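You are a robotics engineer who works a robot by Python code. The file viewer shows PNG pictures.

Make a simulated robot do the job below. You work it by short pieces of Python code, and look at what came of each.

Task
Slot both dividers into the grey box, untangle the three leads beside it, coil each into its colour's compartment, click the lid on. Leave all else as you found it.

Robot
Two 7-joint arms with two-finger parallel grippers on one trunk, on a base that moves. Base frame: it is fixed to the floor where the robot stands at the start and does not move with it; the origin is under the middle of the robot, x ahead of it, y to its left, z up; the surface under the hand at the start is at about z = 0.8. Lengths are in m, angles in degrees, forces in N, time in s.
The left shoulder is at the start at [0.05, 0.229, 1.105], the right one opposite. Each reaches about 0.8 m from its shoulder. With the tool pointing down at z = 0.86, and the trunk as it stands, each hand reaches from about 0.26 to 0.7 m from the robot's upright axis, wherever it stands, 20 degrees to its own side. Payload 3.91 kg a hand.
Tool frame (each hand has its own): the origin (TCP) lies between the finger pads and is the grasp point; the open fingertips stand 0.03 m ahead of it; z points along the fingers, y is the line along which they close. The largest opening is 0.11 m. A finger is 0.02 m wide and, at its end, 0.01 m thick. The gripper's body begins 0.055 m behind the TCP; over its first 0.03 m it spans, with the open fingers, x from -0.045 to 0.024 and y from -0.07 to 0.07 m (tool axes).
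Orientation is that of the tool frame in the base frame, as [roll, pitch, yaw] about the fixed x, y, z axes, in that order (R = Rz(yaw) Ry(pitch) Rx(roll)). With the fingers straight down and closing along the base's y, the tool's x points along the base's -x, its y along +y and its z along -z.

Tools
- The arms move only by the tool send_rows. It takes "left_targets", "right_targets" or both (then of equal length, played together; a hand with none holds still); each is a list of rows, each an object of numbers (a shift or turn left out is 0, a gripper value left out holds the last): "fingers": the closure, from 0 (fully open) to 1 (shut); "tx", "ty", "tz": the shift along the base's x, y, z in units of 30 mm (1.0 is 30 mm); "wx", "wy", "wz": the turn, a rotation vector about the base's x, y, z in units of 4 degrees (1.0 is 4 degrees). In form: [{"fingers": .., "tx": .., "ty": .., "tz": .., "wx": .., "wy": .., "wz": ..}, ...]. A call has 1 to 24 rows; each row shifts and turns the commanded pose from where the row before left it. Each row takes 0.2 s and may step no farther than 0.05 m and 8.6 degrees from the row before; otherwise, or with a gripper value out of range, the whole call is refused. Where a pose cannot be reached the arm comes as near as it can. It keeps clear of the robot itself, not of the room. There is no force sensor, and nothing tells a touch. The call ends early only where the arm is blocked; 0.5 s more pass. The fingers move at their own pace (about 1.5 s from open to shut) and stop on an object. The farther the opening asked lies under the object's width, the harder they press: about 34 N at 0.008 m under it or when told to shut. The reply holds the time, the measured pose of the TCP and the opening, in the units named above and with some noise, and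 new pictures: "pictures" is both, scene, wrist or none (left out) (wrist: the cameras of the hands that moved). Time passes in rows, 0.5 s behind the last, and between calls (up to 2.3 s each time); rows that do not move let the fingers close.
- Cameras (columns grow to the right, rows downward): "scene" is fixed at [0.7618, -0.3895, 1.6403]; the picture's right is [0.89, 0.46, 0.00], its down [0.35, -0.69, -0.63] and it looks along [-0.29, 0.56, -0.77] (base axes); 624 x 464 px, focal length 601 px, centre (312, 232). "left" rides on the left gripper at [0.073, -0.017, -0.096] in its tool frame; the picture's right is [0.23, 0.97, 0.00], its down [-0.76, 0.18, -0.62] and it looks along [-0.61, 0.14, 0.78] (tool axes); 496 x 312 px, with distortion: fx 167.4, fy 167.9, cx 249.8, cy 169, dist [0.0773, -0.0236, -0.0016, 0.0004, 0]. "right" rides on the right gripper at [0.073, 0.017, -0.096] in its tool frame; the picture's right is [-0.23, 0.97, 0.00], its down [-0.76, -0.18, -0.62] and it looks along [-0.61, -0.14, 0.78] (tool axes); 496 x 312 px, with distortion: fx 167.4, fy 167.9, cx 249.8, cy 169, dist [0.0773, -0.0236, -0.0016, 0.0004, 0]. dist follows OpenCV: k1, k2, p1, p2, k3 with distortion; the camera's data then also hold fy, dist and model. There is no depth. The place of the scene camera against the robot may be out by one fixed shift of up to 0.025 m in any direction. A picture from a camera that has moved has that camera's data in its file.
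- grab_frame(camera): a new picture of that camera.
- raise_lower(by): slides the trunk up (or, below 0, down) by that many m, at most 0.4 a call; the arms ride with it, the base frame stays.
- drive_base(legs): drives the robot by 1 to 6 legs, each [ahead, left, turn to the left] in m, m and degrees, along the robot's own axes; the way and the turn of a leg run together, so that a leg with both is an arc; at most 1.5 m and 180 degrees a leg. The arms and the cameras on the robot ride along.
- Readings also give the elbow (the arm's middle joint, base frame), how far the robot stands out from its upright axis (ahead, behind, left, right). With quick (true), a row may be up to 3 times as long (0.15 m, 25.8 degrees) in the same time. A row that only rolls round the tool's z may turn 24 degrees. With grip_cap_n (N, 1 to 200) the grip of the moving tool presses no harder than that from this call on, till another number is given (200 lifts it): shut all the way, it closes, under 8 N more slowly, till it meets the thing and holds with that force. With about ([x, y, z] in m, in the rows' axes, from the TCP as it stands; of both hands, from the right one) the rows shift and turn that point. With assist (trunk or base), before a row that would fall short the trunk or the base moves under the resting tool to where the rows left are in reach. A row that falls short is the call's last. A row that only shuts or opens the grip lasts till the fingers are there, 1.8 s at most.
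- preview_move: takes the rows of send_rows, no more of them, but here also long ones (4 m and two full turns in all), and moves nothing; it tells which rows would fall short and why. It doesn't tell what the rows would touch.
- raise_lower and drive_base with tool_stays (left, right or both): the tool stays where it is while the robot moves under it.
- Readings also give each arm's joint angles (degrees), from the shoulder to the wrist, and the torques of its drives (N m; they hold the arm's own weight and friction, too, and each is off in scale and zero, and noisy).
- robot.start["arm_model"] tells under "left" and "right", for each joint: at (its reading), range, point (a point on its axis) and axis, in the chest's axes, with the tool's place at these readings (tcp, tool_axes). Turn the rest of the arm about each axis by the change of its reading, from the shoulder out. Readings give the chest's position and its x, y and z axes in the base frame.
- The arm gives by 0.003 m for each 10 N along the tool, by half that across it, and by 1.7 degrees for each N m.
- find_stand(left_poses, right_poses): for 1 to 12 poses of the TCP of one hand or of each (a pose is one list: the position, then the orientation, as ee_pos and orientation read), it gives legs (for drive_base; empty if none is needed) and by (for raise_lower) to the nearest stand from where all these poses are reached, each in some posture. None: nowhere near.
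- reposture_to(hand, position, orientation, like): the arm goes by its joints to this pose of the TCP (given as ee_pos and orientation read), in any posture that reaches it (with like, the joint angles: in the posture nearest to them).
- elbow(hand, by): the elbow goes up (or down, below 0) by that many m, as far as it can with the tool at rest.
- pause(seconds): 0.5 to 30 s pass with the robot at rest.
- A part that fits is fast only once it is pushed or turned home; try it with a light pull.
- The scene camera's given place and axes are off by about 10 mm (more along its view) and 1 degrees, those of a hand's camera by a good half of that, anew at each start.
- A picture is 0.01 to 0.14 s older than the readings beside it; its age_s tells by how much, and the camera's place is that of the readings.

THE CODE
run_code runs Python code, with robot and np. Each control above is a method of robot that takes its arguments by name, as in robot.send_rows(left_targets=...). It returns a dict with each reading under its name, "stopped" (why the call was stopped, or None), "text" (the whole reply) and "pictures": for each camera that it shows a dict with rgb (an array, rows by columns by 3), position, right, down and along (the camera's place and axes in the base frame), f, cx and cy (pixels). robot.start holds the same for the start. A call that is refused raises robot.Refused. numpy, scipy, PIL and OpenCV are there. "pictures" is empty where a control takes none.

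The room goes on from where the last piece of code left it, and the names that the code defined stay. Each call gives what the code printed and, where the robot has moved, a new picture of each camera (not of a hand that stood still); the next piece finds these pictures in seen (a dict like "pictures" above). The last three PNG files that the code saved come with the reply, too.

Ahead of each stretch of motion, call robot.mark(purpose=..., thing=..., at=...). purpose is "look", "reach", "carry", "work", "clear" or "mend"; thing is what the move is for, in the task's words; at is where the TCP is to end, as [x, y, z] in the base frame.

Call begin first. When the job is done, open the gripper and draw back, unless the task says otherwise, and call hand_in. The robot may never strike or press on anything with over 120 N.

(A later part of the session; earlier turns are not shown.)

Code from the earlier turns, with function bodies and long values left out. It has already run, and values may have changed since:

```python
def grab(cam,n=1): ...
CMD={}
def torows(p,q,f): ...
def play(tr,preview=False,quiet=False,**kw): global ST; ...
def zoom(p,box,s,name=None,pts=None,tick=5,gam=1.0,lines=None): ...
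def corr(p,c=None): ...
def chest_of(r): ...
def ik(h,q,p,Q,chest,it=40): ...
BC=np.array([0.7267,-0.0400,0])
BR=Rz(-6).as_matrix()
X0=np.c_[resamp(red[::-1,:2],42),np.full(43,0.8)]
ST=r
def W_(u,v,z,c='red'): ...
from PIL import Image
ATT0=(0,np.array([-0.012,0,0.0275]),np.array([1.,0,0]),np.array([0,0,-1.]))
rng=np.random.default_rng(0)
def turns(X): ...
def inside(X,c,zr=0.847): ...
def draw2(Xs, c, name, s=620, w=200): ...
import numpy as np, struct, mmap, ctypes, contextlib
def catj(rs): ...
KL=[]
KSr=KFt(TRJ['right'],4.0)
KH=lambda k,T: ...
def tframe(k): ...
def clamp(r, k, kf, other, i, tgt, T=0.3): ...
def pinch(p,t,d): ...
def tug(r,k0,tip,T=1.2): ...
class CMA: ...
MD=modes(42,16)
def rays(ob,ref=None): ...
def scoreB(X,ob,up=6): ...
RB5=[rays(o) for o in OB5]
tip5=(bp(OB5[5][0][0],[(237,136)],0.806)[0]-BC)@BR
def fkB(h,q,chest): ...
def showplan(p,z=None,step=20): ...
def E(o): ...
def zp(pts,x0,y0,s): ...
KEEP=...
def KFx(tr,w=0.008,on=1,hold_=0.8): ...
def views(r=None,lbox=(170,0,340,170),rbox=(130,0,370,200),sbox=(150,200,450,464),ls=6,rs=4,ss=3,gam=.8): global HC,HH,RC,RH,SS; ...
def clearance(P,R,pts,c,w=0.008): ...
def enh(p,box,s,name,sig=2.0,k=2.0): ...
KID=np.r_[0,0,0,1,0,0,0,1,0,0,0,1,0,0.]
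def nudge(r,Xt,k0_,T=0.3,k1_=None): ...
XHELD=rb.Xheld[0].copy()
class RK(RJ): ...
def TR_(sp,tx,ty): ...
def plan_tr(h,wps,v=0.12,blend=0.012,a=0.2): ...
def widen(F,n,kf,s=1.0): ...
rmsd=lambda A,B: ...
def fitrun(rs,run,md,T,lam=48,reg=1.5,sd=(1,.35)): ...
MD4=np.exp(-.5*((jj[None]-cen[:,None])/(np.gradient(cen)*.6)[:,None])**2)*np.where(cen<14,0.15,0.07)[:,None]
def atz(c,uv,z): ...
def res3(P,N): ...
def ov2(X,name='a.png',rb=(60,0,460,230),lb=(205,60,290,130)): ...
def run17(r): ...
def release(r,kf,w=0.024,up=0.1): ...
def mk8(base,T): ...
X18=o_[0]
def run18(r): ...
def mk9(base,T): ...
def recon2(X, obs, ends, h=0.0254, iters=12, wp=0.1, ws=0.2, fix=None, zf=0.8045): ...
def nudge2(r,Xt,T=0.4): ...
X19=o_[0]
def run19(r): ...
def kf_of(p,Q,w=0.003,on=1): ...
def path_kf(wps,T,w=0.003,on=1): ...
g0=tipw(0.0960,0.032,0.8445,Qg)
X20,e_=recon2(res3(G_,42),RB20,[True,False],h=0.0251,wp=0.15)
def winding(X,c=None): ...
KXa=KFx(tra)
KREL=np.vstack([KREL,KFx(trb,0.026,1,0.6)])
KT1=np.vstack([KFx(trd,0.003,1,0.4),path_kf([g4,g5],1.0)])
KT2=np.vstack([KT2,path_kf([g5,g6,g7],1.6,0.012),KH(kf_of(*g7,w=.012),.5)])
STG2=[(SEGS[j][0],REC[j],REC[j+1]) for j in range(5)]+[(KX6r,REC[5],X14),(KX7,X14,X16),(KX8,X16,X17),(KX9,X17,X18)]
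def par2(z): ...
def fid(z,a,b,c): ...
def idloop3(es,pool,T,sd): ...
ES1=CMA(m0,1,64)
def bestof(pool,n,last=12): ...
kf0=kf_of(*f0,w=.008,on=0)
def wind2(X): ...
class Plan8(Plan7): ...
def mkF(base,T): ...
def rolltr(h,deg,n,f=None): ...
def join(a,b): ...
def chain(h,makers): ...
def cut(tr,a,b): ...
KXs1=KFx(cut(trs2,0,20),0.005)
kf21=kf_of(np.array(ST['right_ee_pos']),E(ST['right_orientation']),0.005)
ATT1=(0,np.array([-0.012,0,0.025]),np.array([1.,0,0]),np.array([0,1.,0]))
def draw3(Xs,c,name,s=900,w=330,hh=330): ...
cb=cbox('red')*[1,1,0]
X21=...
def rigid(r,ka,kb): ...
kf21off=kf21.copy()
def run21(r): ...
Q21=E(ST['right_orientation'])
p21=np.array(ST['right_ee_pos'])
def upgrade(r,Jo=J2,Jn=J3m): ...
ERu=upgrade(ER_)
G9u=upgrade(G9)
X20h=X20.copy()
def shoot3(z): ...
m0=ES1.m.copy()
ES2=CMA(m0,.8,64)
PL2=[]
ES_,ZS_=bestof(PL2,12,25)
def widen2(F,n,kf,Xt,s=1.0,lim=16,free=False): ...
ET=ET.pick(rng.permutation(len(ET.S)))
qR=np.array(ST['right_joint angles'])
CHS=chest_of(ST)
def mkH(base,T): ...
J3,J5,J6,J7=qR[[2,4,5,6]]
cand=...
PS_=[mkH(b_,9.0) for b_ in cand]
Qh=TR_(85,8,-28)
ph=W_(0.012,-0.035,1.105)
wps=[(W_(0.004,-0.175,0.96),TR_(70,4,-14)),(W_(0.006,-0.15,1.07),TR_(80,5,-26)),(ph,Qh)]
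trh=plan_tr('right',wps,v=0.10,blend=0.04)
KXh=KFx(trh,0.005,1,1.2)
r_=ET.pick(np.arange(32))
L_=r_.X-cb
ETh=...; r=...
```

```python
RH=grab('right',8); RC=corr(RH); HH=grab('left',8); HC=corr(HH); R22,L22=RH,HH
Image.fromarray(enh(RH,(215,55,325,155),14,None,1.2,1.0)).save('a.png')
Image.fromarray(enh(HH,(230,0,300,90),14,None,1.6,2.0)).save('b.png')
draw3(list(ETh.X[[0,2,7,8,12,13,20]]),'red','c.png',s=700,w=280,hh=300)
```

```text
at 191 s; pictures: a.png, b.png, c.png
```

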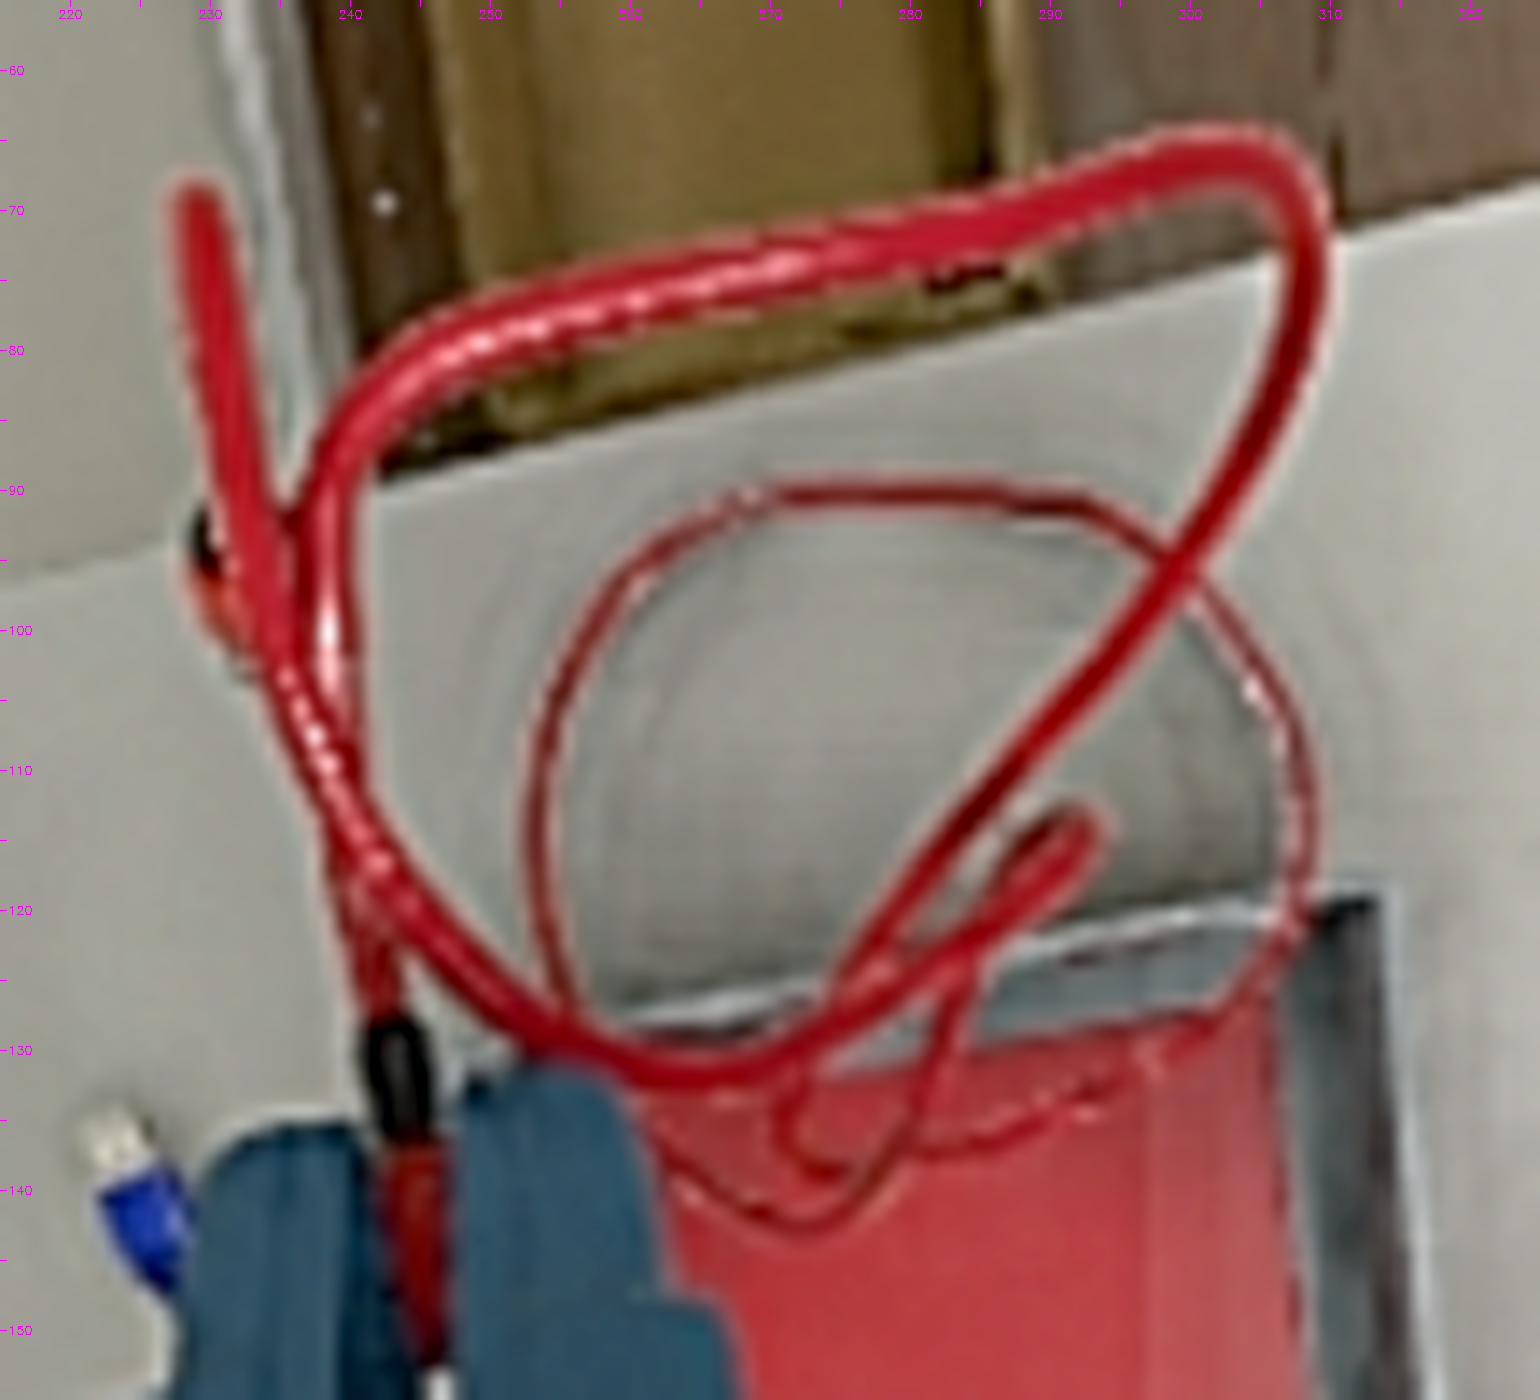

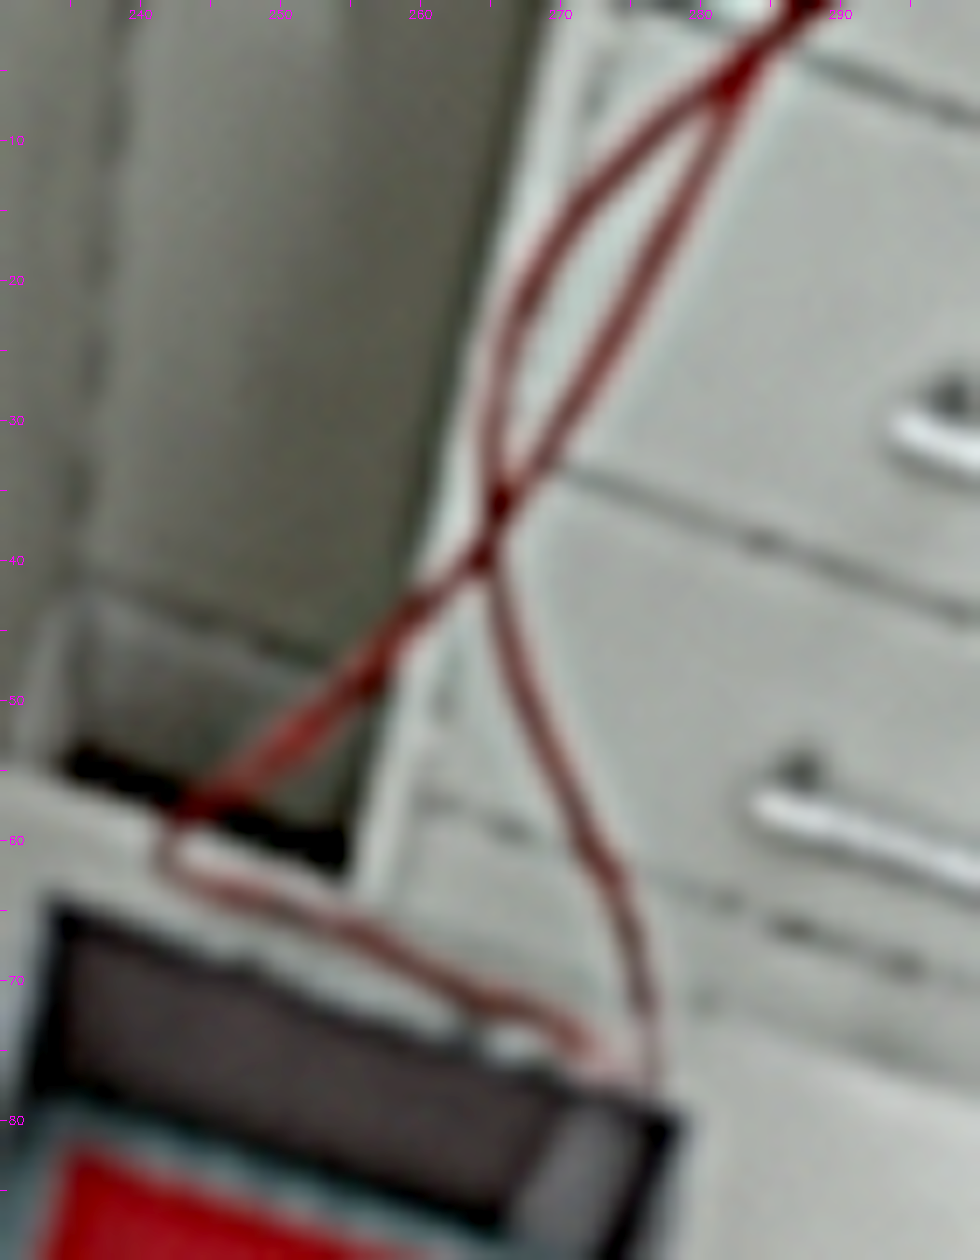

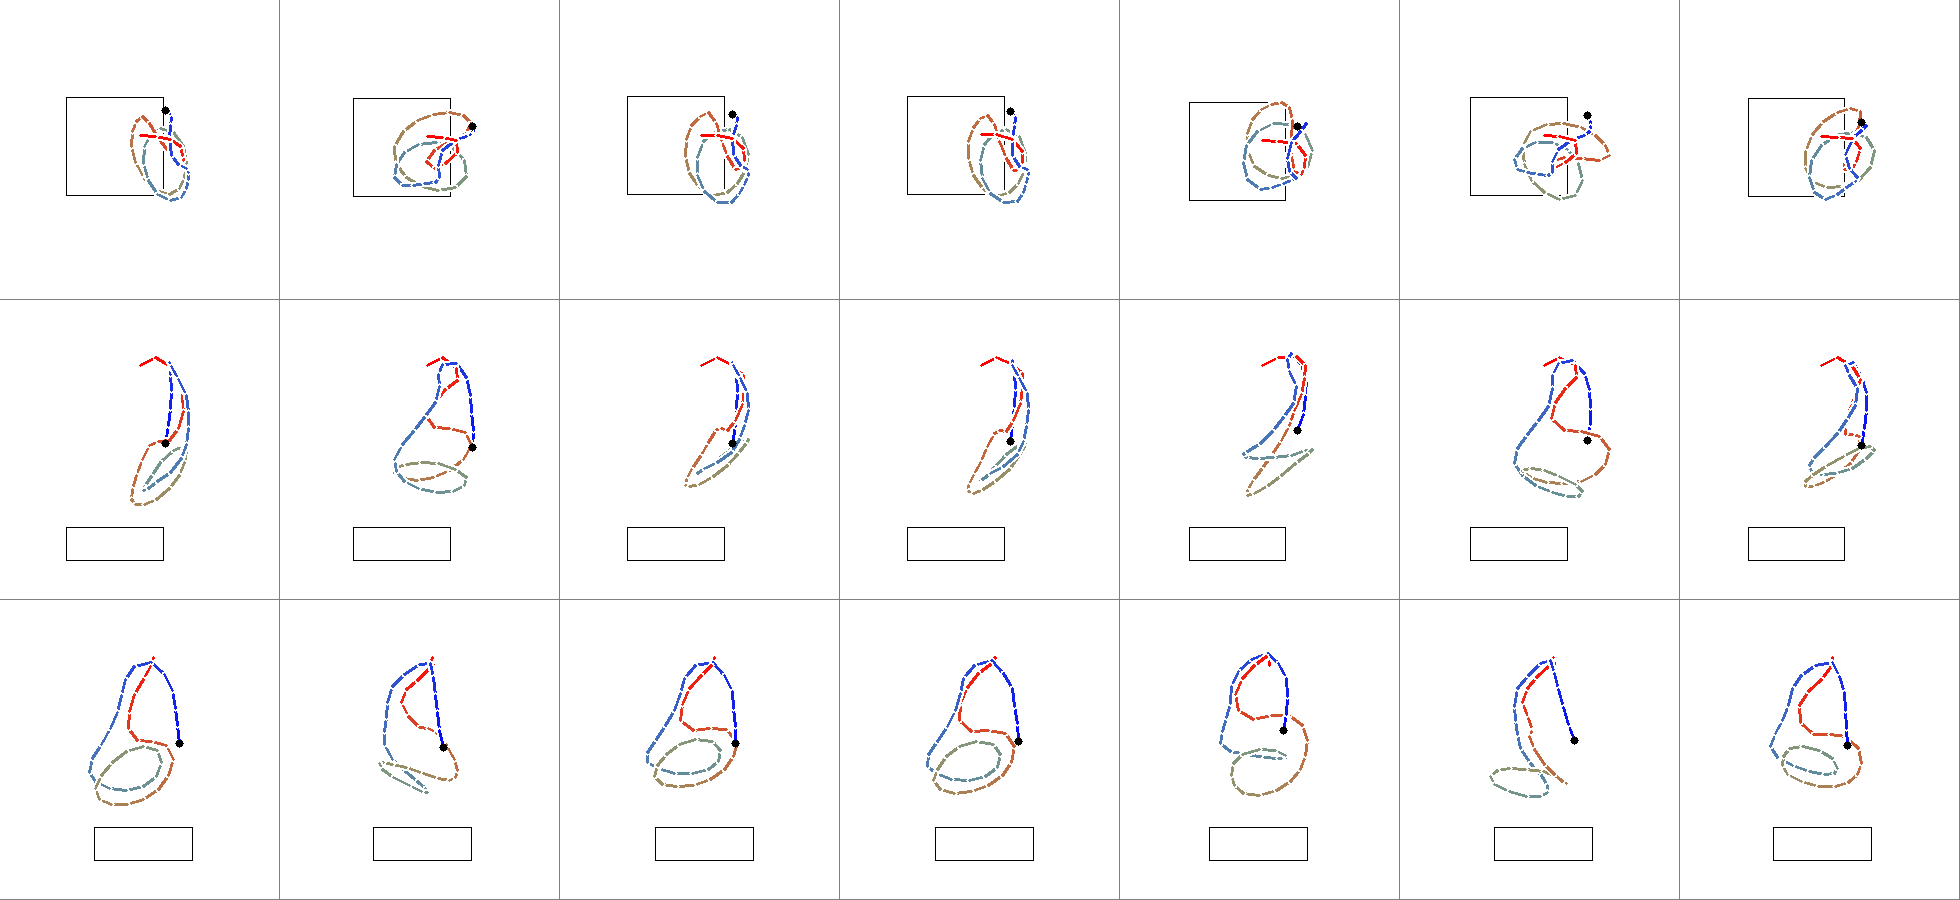

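```python
robot.mark(purpose='mend',thing='red lead: let it settle',at=[float(a) for a in ph])
ST=robot.pause(seconds=3.0)
RH2=grab('right',8); HH2=grab('left',8)
def mix(a,b):
    g=lambda p:p['rgb'][...,1].astype('f4'); im=np.stack([g(a),g(b),g(b)],-1); q=dict(a); q['rgb']=im.astype(np.uint8); return q
zoom(mix(RH,RH2),(215,55,325,155),10,'a.png'); zoom(mix(HH,HH2),(230,0,300,90),10,'b.png')
```

```text
at 194 s; pictures: scene, a.png, b.png
```

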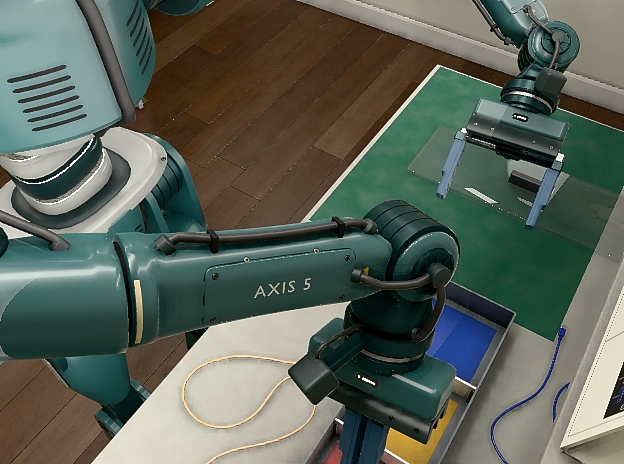

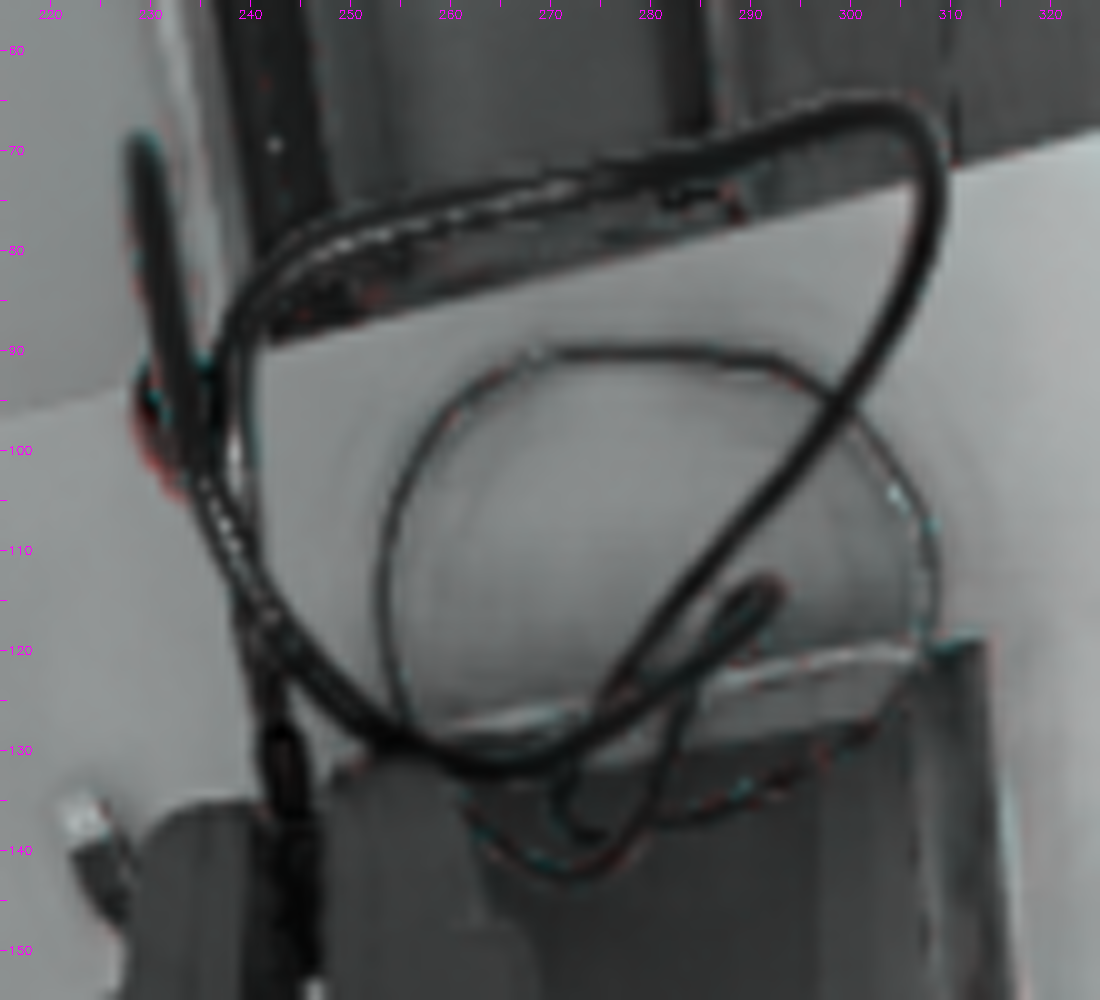

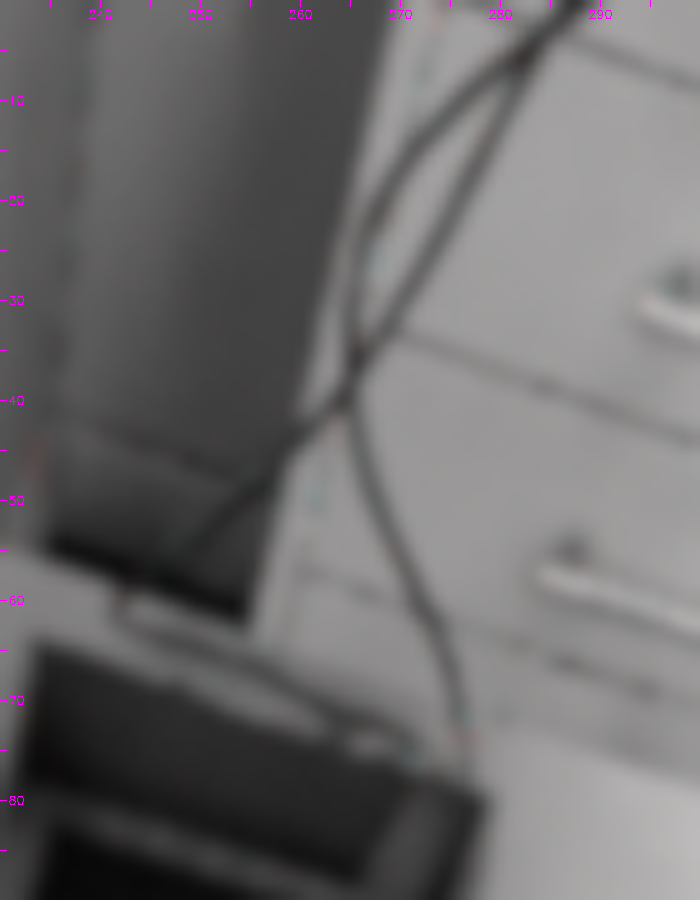

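```python
tR=[(398,1080,1.089),(360,900,1.094),(330,700,1.097),(325,520,1.098),(360,410,1.097),(470,335,1.093),(640,285,1.087),(850,245,1.078),(1050,200,1.066),(1210,155,1.055),(1290,190,1.045),(1305,290,1.035),(1260,440,1.022),(1170,590,1.01),(1050,730,.998),(930,880,.98),(830,1010,.96),(785,1120,.935),(810,1172,.91),(900,1155,.89),(1050,1120,.868),(1200,1030,.848),(1290,930,.832),(1305,810,.817),(1260,690,.807),(1170,570,.802),(1080,505,.801),(920,492,.803),(760,497,.81),(650,560,.818),(570,680,.828),(535,820,.84),(550,960,.853),(660,1160,.875),(740,1210,.89),(810,1225,.903),(890,1170,.925),(945,1030,.955),(975,930,.975),(1030,845,1.0),(1085,828,1.025),(1050,885,1.045),(920,970,1.065),(790,1050,1.078),(690,1068,1.085),(570,1035,1.092),(450,950,1.097),(360,830,1.101),(290,670,1.098),(240,480,1.09),(197,210,1.06),(215,400,1.02),(235,530,1.0),(255,670,.965)]
ptsR=zp([t[:2] for t in tR],215,55,14)
ptsL=zp([(790,10),(700,110),(580,215),(510,330),(497,480),(500,620),(560,780),(620,900),(652,1030),(600,1060),(480,1000),(330,930),(175,875),(170,835),(280,750),(400,630),(500,520),(600,370),(700,170),(760,50)],230,0,14)
OB22=[(RC,ptsR),(HC,ptsL)]; RB22=rays(OB22)
kf22=kf_of(np.array(ST['right_ee_pos']),E(ST['right_orientation']),0.005); P_,R_=tframe(kf22); n0=P_+R_@ATT1[1]; n1=n0+R_[:,0]*0.0254; print(n0-cb,n1-cb)
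G_=np.vstack([n0,(np.array([atz(RC,uv,t[2]) for uv,t in zip(ptsR,tR)])-BC)@BR]); print(np.linalg.norm(np.diff(G_,axis=0),axis=1).sum())
X22,e_=recon2(res3(G_,42),RB22,[True,False],h=0.0254,wp=0.04,iters=25,zf=0.8,fix=[(0,n0,2),(1,n1,2)]); print(e_); print(np.round(X22-cb,3).tolist())
ov2(X22,rb=(200,40,340,170),lb=(230,0,300,90)); draw3([X22,X21],'red','b.png',s=750,w=300,hh=320)
```

```text
[ 0.015  -0.0368  1.0796] [ 0.0145 -0.0592  1.0915]
1.1136289323056152
[1.  2.9]
[[0.015, -0.037, 1.08], [0.014, -0.059, 1.092], [0.01, -0.084, 1.098], [-0.008, -0.098, 1.087], [-0.027, -0.1, 1.07], [-0.042, -0.103, 1.051], [-0.041, -0.093, 1.028], [-0.029, -0.084, 1.008], [-0.013, -0.072, 0.992], [0.002, -0.06, 0.975], [0.004, -0.049, 0.953], [-0.009, -0.047, 0.931], [-0.025, -0.049, 0.911], [-0.04, -0.055, 0.892], [-0.052, -0.061, 0.871], [-0.061, -0.073, 0.849], [-0.063, -0.09, 0.831], [-0.058, -0.111, 0.818], [-0.046, -0.131, 0.809], [-0.025, -0.144, 0.803], [0.0, -0.149, 0.806], [0.023, -0.145, 0.815], [0.04, -0.13, 0.828], [0.048, -0.109, 0.84], [0.048, -0.088, 0.854], [0.042, -0.071, 0.872], [0.034, -0.057, 0.892], [0.023, -0.047, 0.912], [0.009, -0.042, 0.933], [-0.004, -0.047, 0.954], [-0.013, -0.059, 0.975], [-0.019, -0.069, 0.997], [-0.026, -0.071, 1.021], [-0.024, -0.066, 1.046], [-0.014, -0.06, 1.069], [0.001, -0.058, 1.089], [0.015, -0.078, 1.09], [0.02, -0.099, 1.077], [0.026, -0.116, 1.058], [0.033, -0.121, 1.035], [0.041, -0.118, 1.011], [0.048, -0.113, 0.987], [0.055, -0.109, 0.963]]
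at 194 s; pictures: a.png, b.png
```

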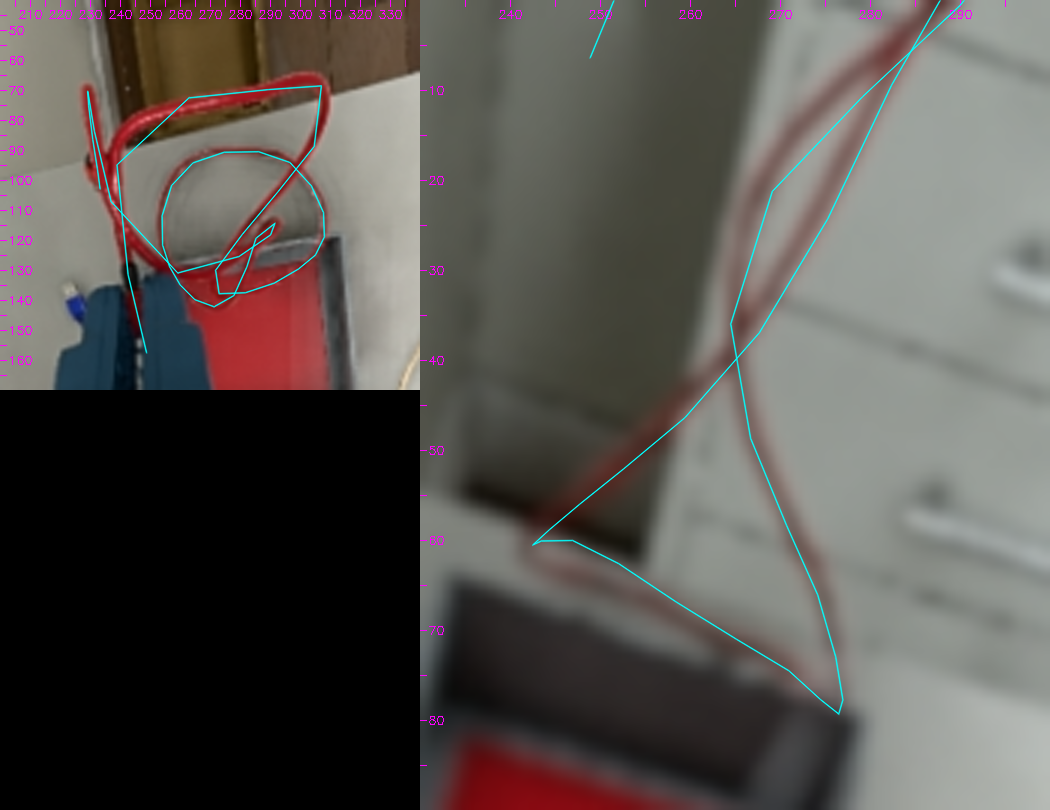

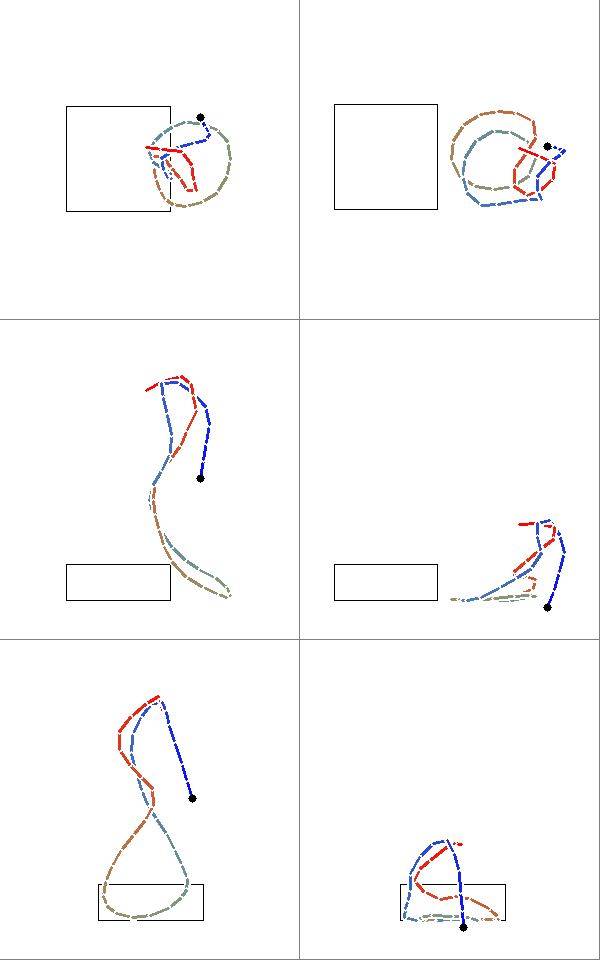

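```python
X21c=X21.copy(); X21c[16:20,2]=[0.803,0.805,0.805,0.804]; X21c[27:30,2]=0.80
X22c=X22.copy(); X22c[35:38,2]+=[.008,.012,.006]; X22c[10:12,1]-=0.002; X22c[28:30,1]+=0.002
r_=ET.pick(np.arange(32)); nudge(r_,X21c,kf21,.3); r_.run(KH(kf21,1.0)); print(rmsd(r_.X,X21c).round()); ET2=r_.pick(np.arange(32)); r_.run(KXh); print(rmsd(r_.X,X22c).round(),r_.X[:,:,2].min(1).round(2))
r2=r_.pick(np.arange(32)); nudge(r2,X22c,kf22,.5); r2.run(KH(kf22,1.5)); print(rmsd(r2.X,X22c).round())
def run22(r):
    nudge(r,X21c,kf21,.1); r.run(KH(kf21,.6)); sc=[rmsd(r.X,X21c)]; r.run(KXh); sc.append(np.minimum(rmsd(r.X,X22c),120)); nudge(r,X22c,kf22,.3); r.run(KH(kf22,1.0)); sc.append(np.minimum(rmsd(r.X,X22c),60)); return np.array(sc).T,np.array([1,1,1.5])
G10,zg10=fitrun(ET2.pick(np.argsort(rmsd(r_.X,X22c))[:6]),run22,MD4,150,reg=1.5)
draw3([X22c]+list(r_.X[:3])+list(G10.X[:3]),'red','b.png',s=700,w=280,hh=300)
```

```text
[ 7.  8. 11.  6.  7.  6.  5.  8.  7. 10. 12.  7.  6. 10.  7.  7.  7. 10.  7.  8.  8.  7.  6.  9.  7.  7.  8.  7.  6.  7.  5. 10.]
[ 73.  80.  84.  88.  77.  82.  82.  80.  77. 413.  85.  80.  89.  84.  82.  87.  86.  84.  76.  86.  81.  77.  80.  88.  85.  82.  91. 448.  81.  83.  90.  86.] [0.88 0.91 0.9  0.93 0.91 0.92 0.92 0.91 0.9  0.21 0.92 0.91 0.93 0.89 0.92 0.93 0.93 0.92 0.91 0.91 0.92 0.9  0.91 0.93 0.92 0.91 0.93 0.18 0.91 0.92 0.93 0.92]
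[ 83.  76.  92.  81.  87.  88.  77.  88.  87.  98.  80.  90.  98.  77.  87.  79.  83.  88.  80.  91.  87.  82.  85.  87.  77.  87.  97. 117.  81.  81.  75.  89.]
iterations 38
46.6 [ 6. 61. 60.] [0.257 0.008 0.958 0.001 0.223 0.587 1.166] -2.7
46.5 [ 7. 61. 60.] [0.27  0.009 0.654 0.001 0.253 0.436 1.546] -3.3
46.3 [ 7. 57. 60.] [0.297 0.007 0.692 0.001 0.211 0.497 0.814] -2.9
46.7 [ 7. 60. 60.] [0.277 0.008 0.723 0.001 0.172 0.665 0.742] -2.3
46.7 [ 6. 61. 60.] [0.267 0.008 0.716 0.001 0.256 0.363 1.067] -1.8
47.2 [ 7. 61. 60.] [0.211 0.007 0.754 0.002 0.275 0.436 1.021] -2.3
at 194 s; pictures: b.png
```

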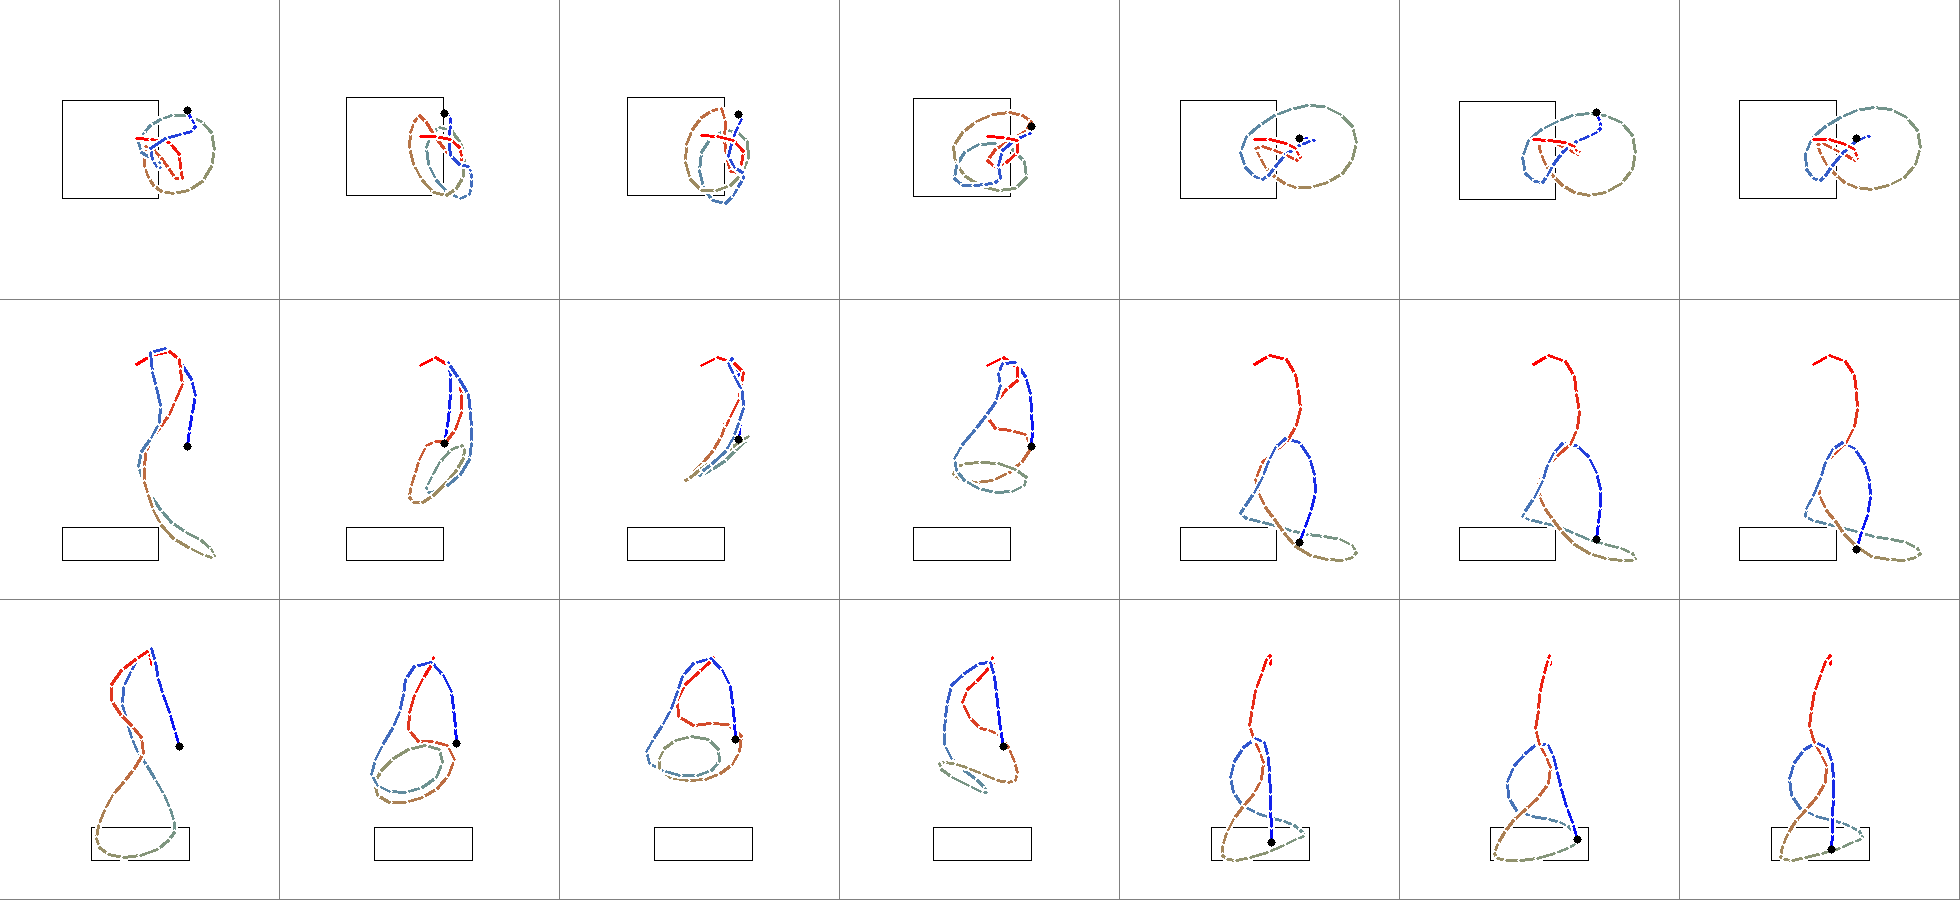

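```python
def setpar3(s,par):
    RK_setpar0(s,par); s.n('st')[:,0]=4
if 'RK_setpar0' not in globals(): RK_setpar0=RK.setpar
RK.setpar=setpar3
def run22(r):
    nudge(r,X21c,kf21,.1); r.run(KH(kf21,.6)); sc=[rmsd(r.X,X21c)]; r.run(KXh); r.Xp=r.X; sc.append(np.minimum(rmsd(r.X,X22c),120)); nudge(r,X22c,kf22,.3); r.run(KH(kf22,1.0)); sc.append(np.minimum(rmsd(r.X,X22c),90)); return np.array(sc).T,np.array([1,1,1.5])
B_=catj([ET2.pick([0,2,13]),ET2.pick([0,2,13])]); pp=B_.par.copy(); pp[3:,[0,1,3]]*=.6; pp[3:,4]=.002; pp[:,9]=1.2; B_.setpar(pp)
G10,zg10=fitrun(B_,run22,MD4,170,reg=1.0,sd=(1.3,.4))
r_=G10.pick(np.arange(6)); rigid(r_,kf22,kf21); nudge(r_,X21c,kf21off,.6); r_.run(KH(kf21,.6)); r_.run(KXh)
draw3([X22c]+list(r_.X[:3])+list(G10.X[:3]),'red','b.png',s=700,w=280,hh=300)
```

```text
iterations 49
46.7 [ 4. 67. 53.] [0.301 0.009 0.871 0.01  0.104 1.146 1.748] -0.2
32.5 [ 8. 73. 14.] [0.269 0.022 0.404 0.001 0.311 1.456 3.699] -1.5
38.4 [14. 34. 47.] [0.761 0.009 0.392 0.    0.183 1.336 3.543] -1.4
40.0 [10. 29. 58.] [0.422 0.007 0.84  0.001 0.196 1.372 0.904] -1.5
45.5 [ 8. 37. 69.] [0.323 0.01  0.244 0.    0.406 1.115 1.222] -2.3
41.6 [12. 26. 56.] [0.627 0.009 0.584 0.    0.263 1.421 3.364] -1.0
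at 194 s; pictures: b.png
```

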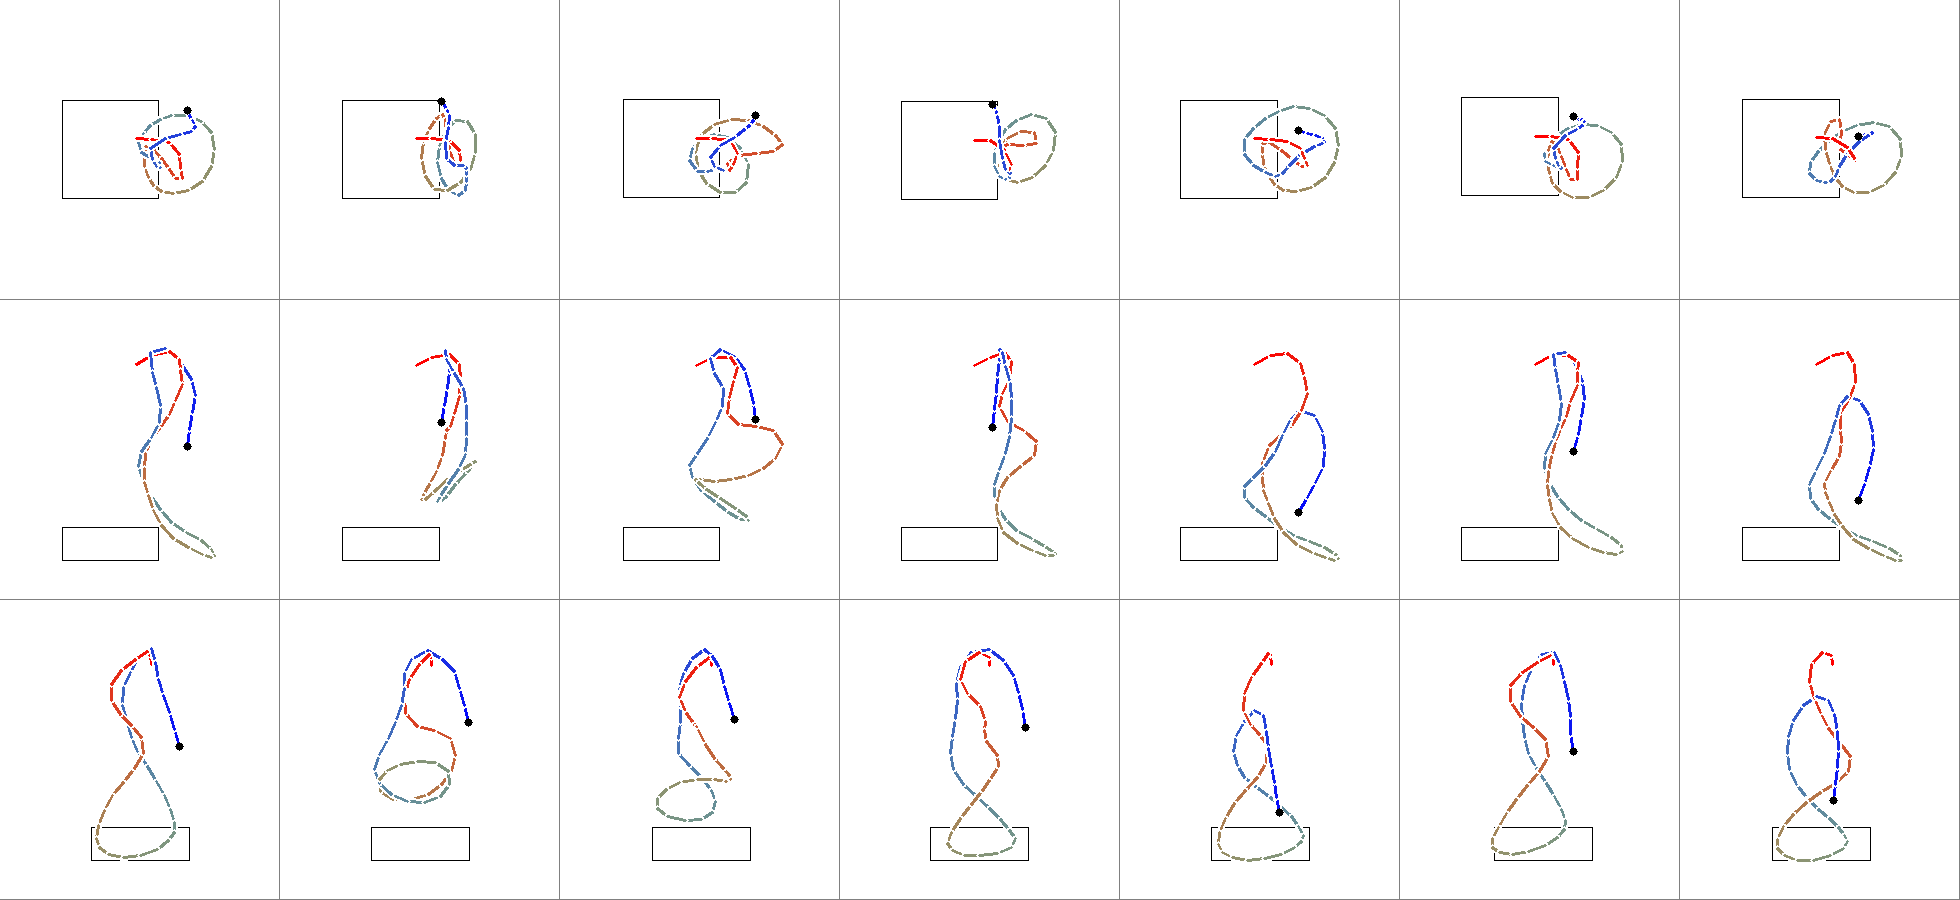

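```python
pi_=W_(0.02,0.045,1.165)
tri_=plan_tr('right',[(W_(0.015,-0.02,1.165),Qh),(pi_,Qh)],v=0.07,blend=0.03); print(len(tri_[0])-1); KXi=KFx(tri_,0.005,1,1.0)
qR=np.array(ST['right_joint angles']); CHS=chest_of(ST); q_,ep,er=ik('right',qR,pi_,Qh,CHS); x_,R_,pts_,_=fkB('right',q_[None],CHS); print(q_.round(),((pts_[0,5]-BC)@BR).round(3),clearance(x_,R_,pts_,'red'))
r=robot.preview_move(right_targets=torows(*tri_)); print(r['text'])
if 'every row' in r['text']:
    robot.mark(purpose='mend',thing='red lead: carry the coil back over its compartment',at=[float(a) for a in pi_])
    r=play({'right':tri_})
    views(lbox=(200,0,330,130),rbox=(170,30,370,200),sbox=(250,330,460,464),ls=6,rs=5,ss=6)
```

```text
12
[ 109.    1. -112.   62.   95. -100.  -36.] [-0.005 -0.008  1.331] [0.0362]
every row is in reach
t 196.8 stopped None
right [0.7371, -0.139, 1.1677] [-171.6, -27.9, -97.2] open 0.0044 err mm [ 0.6 -0.8  2.7] deg [ 0.1 -0.2 -0. ]
   J [109.2, 0.8, -112.8, 61.9, 95.3, -98.9, -35.8] T [14.52, 1.49, 6.29, -5.59, -0.78, -0.25, 0.09] elb [0.5123, -0.2633, 1.3731]
at 198 s; pictures: scene, right, a.png, b.png
```

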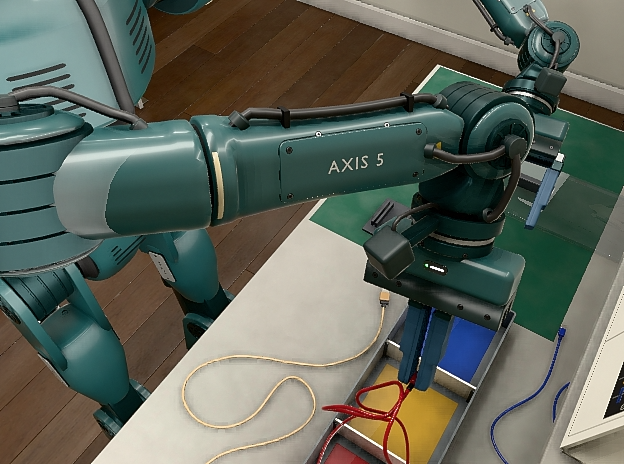

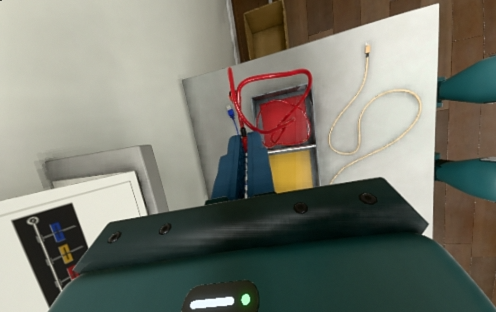

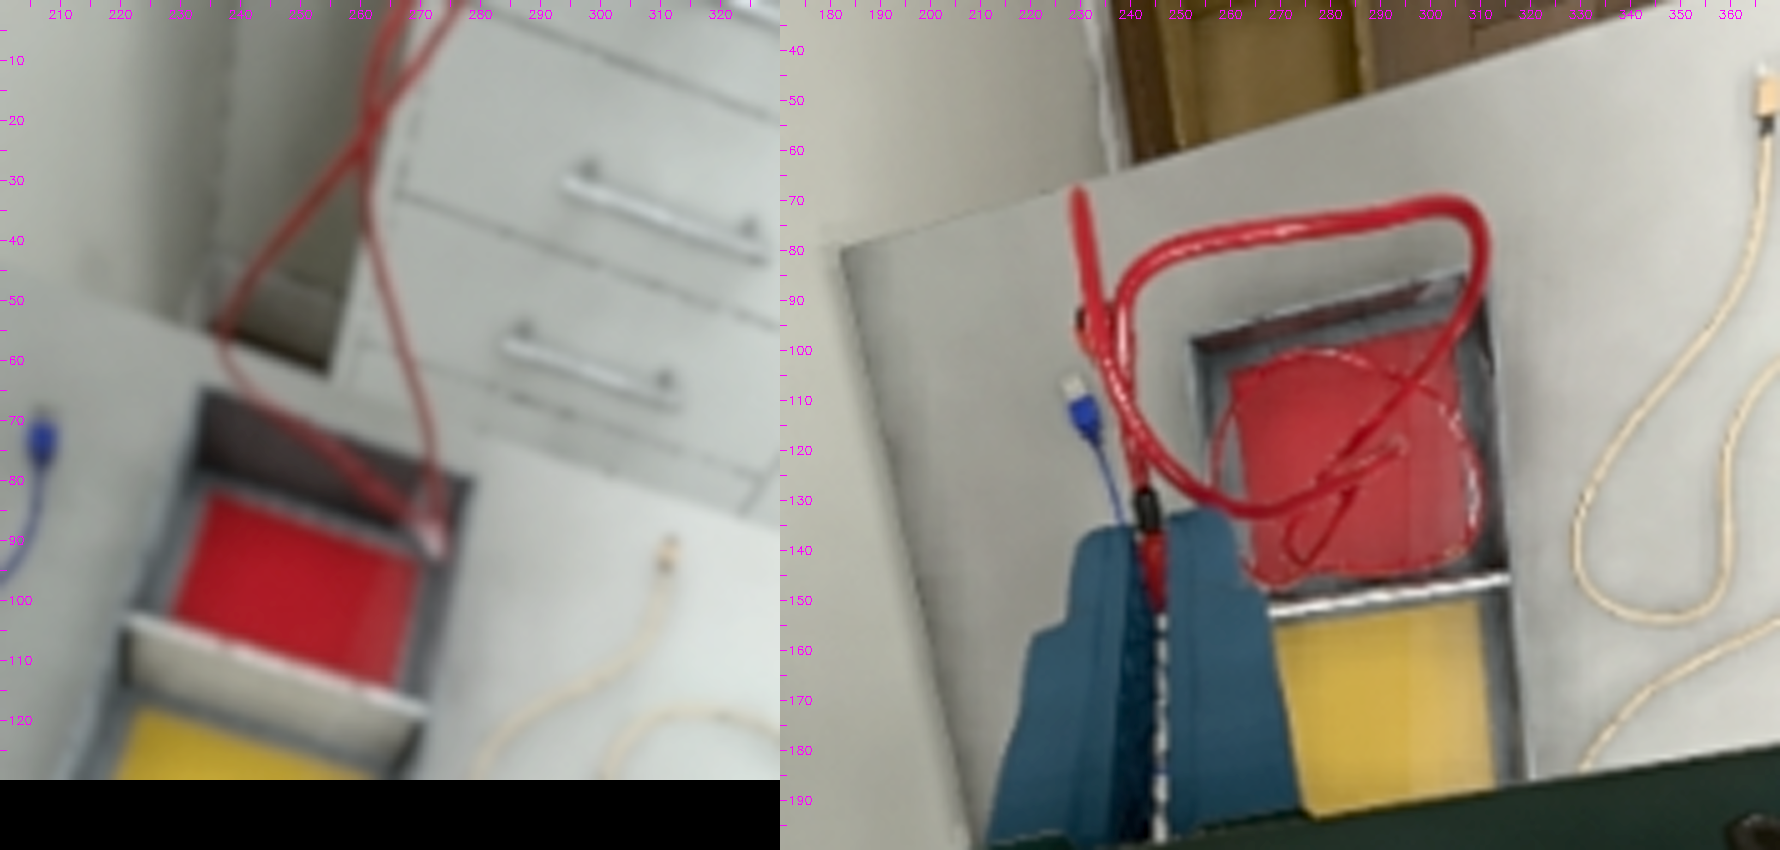

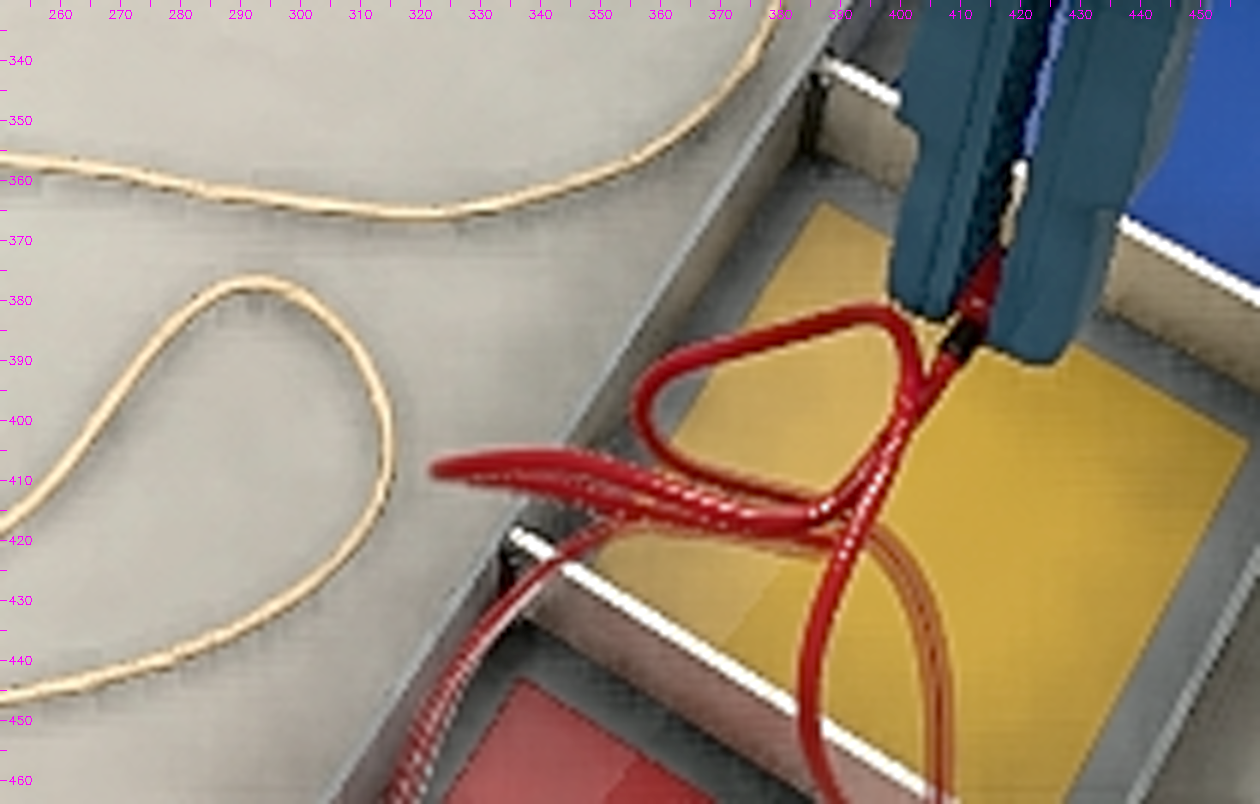

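```python
RH=grab('right',8); RC=corr(RH); HH=grab('left',8); HC=corr(HH); SS=grab('scene',4); R23,L23,S23=RH,HH,SS
Image.fromarray(enh(RH,(215,55,325,155),14,None,1.2,1.0)).save('a.png')
Image.fromarray(enh(HH,(225,0,295,100),12,None,1.6,2.0)).save('b.png')
zoom(SS,(310,350,430,464),10,'c.png',gam=.7)
```

```text
at 198 s; pictures: a.png, b.png, c.png
```

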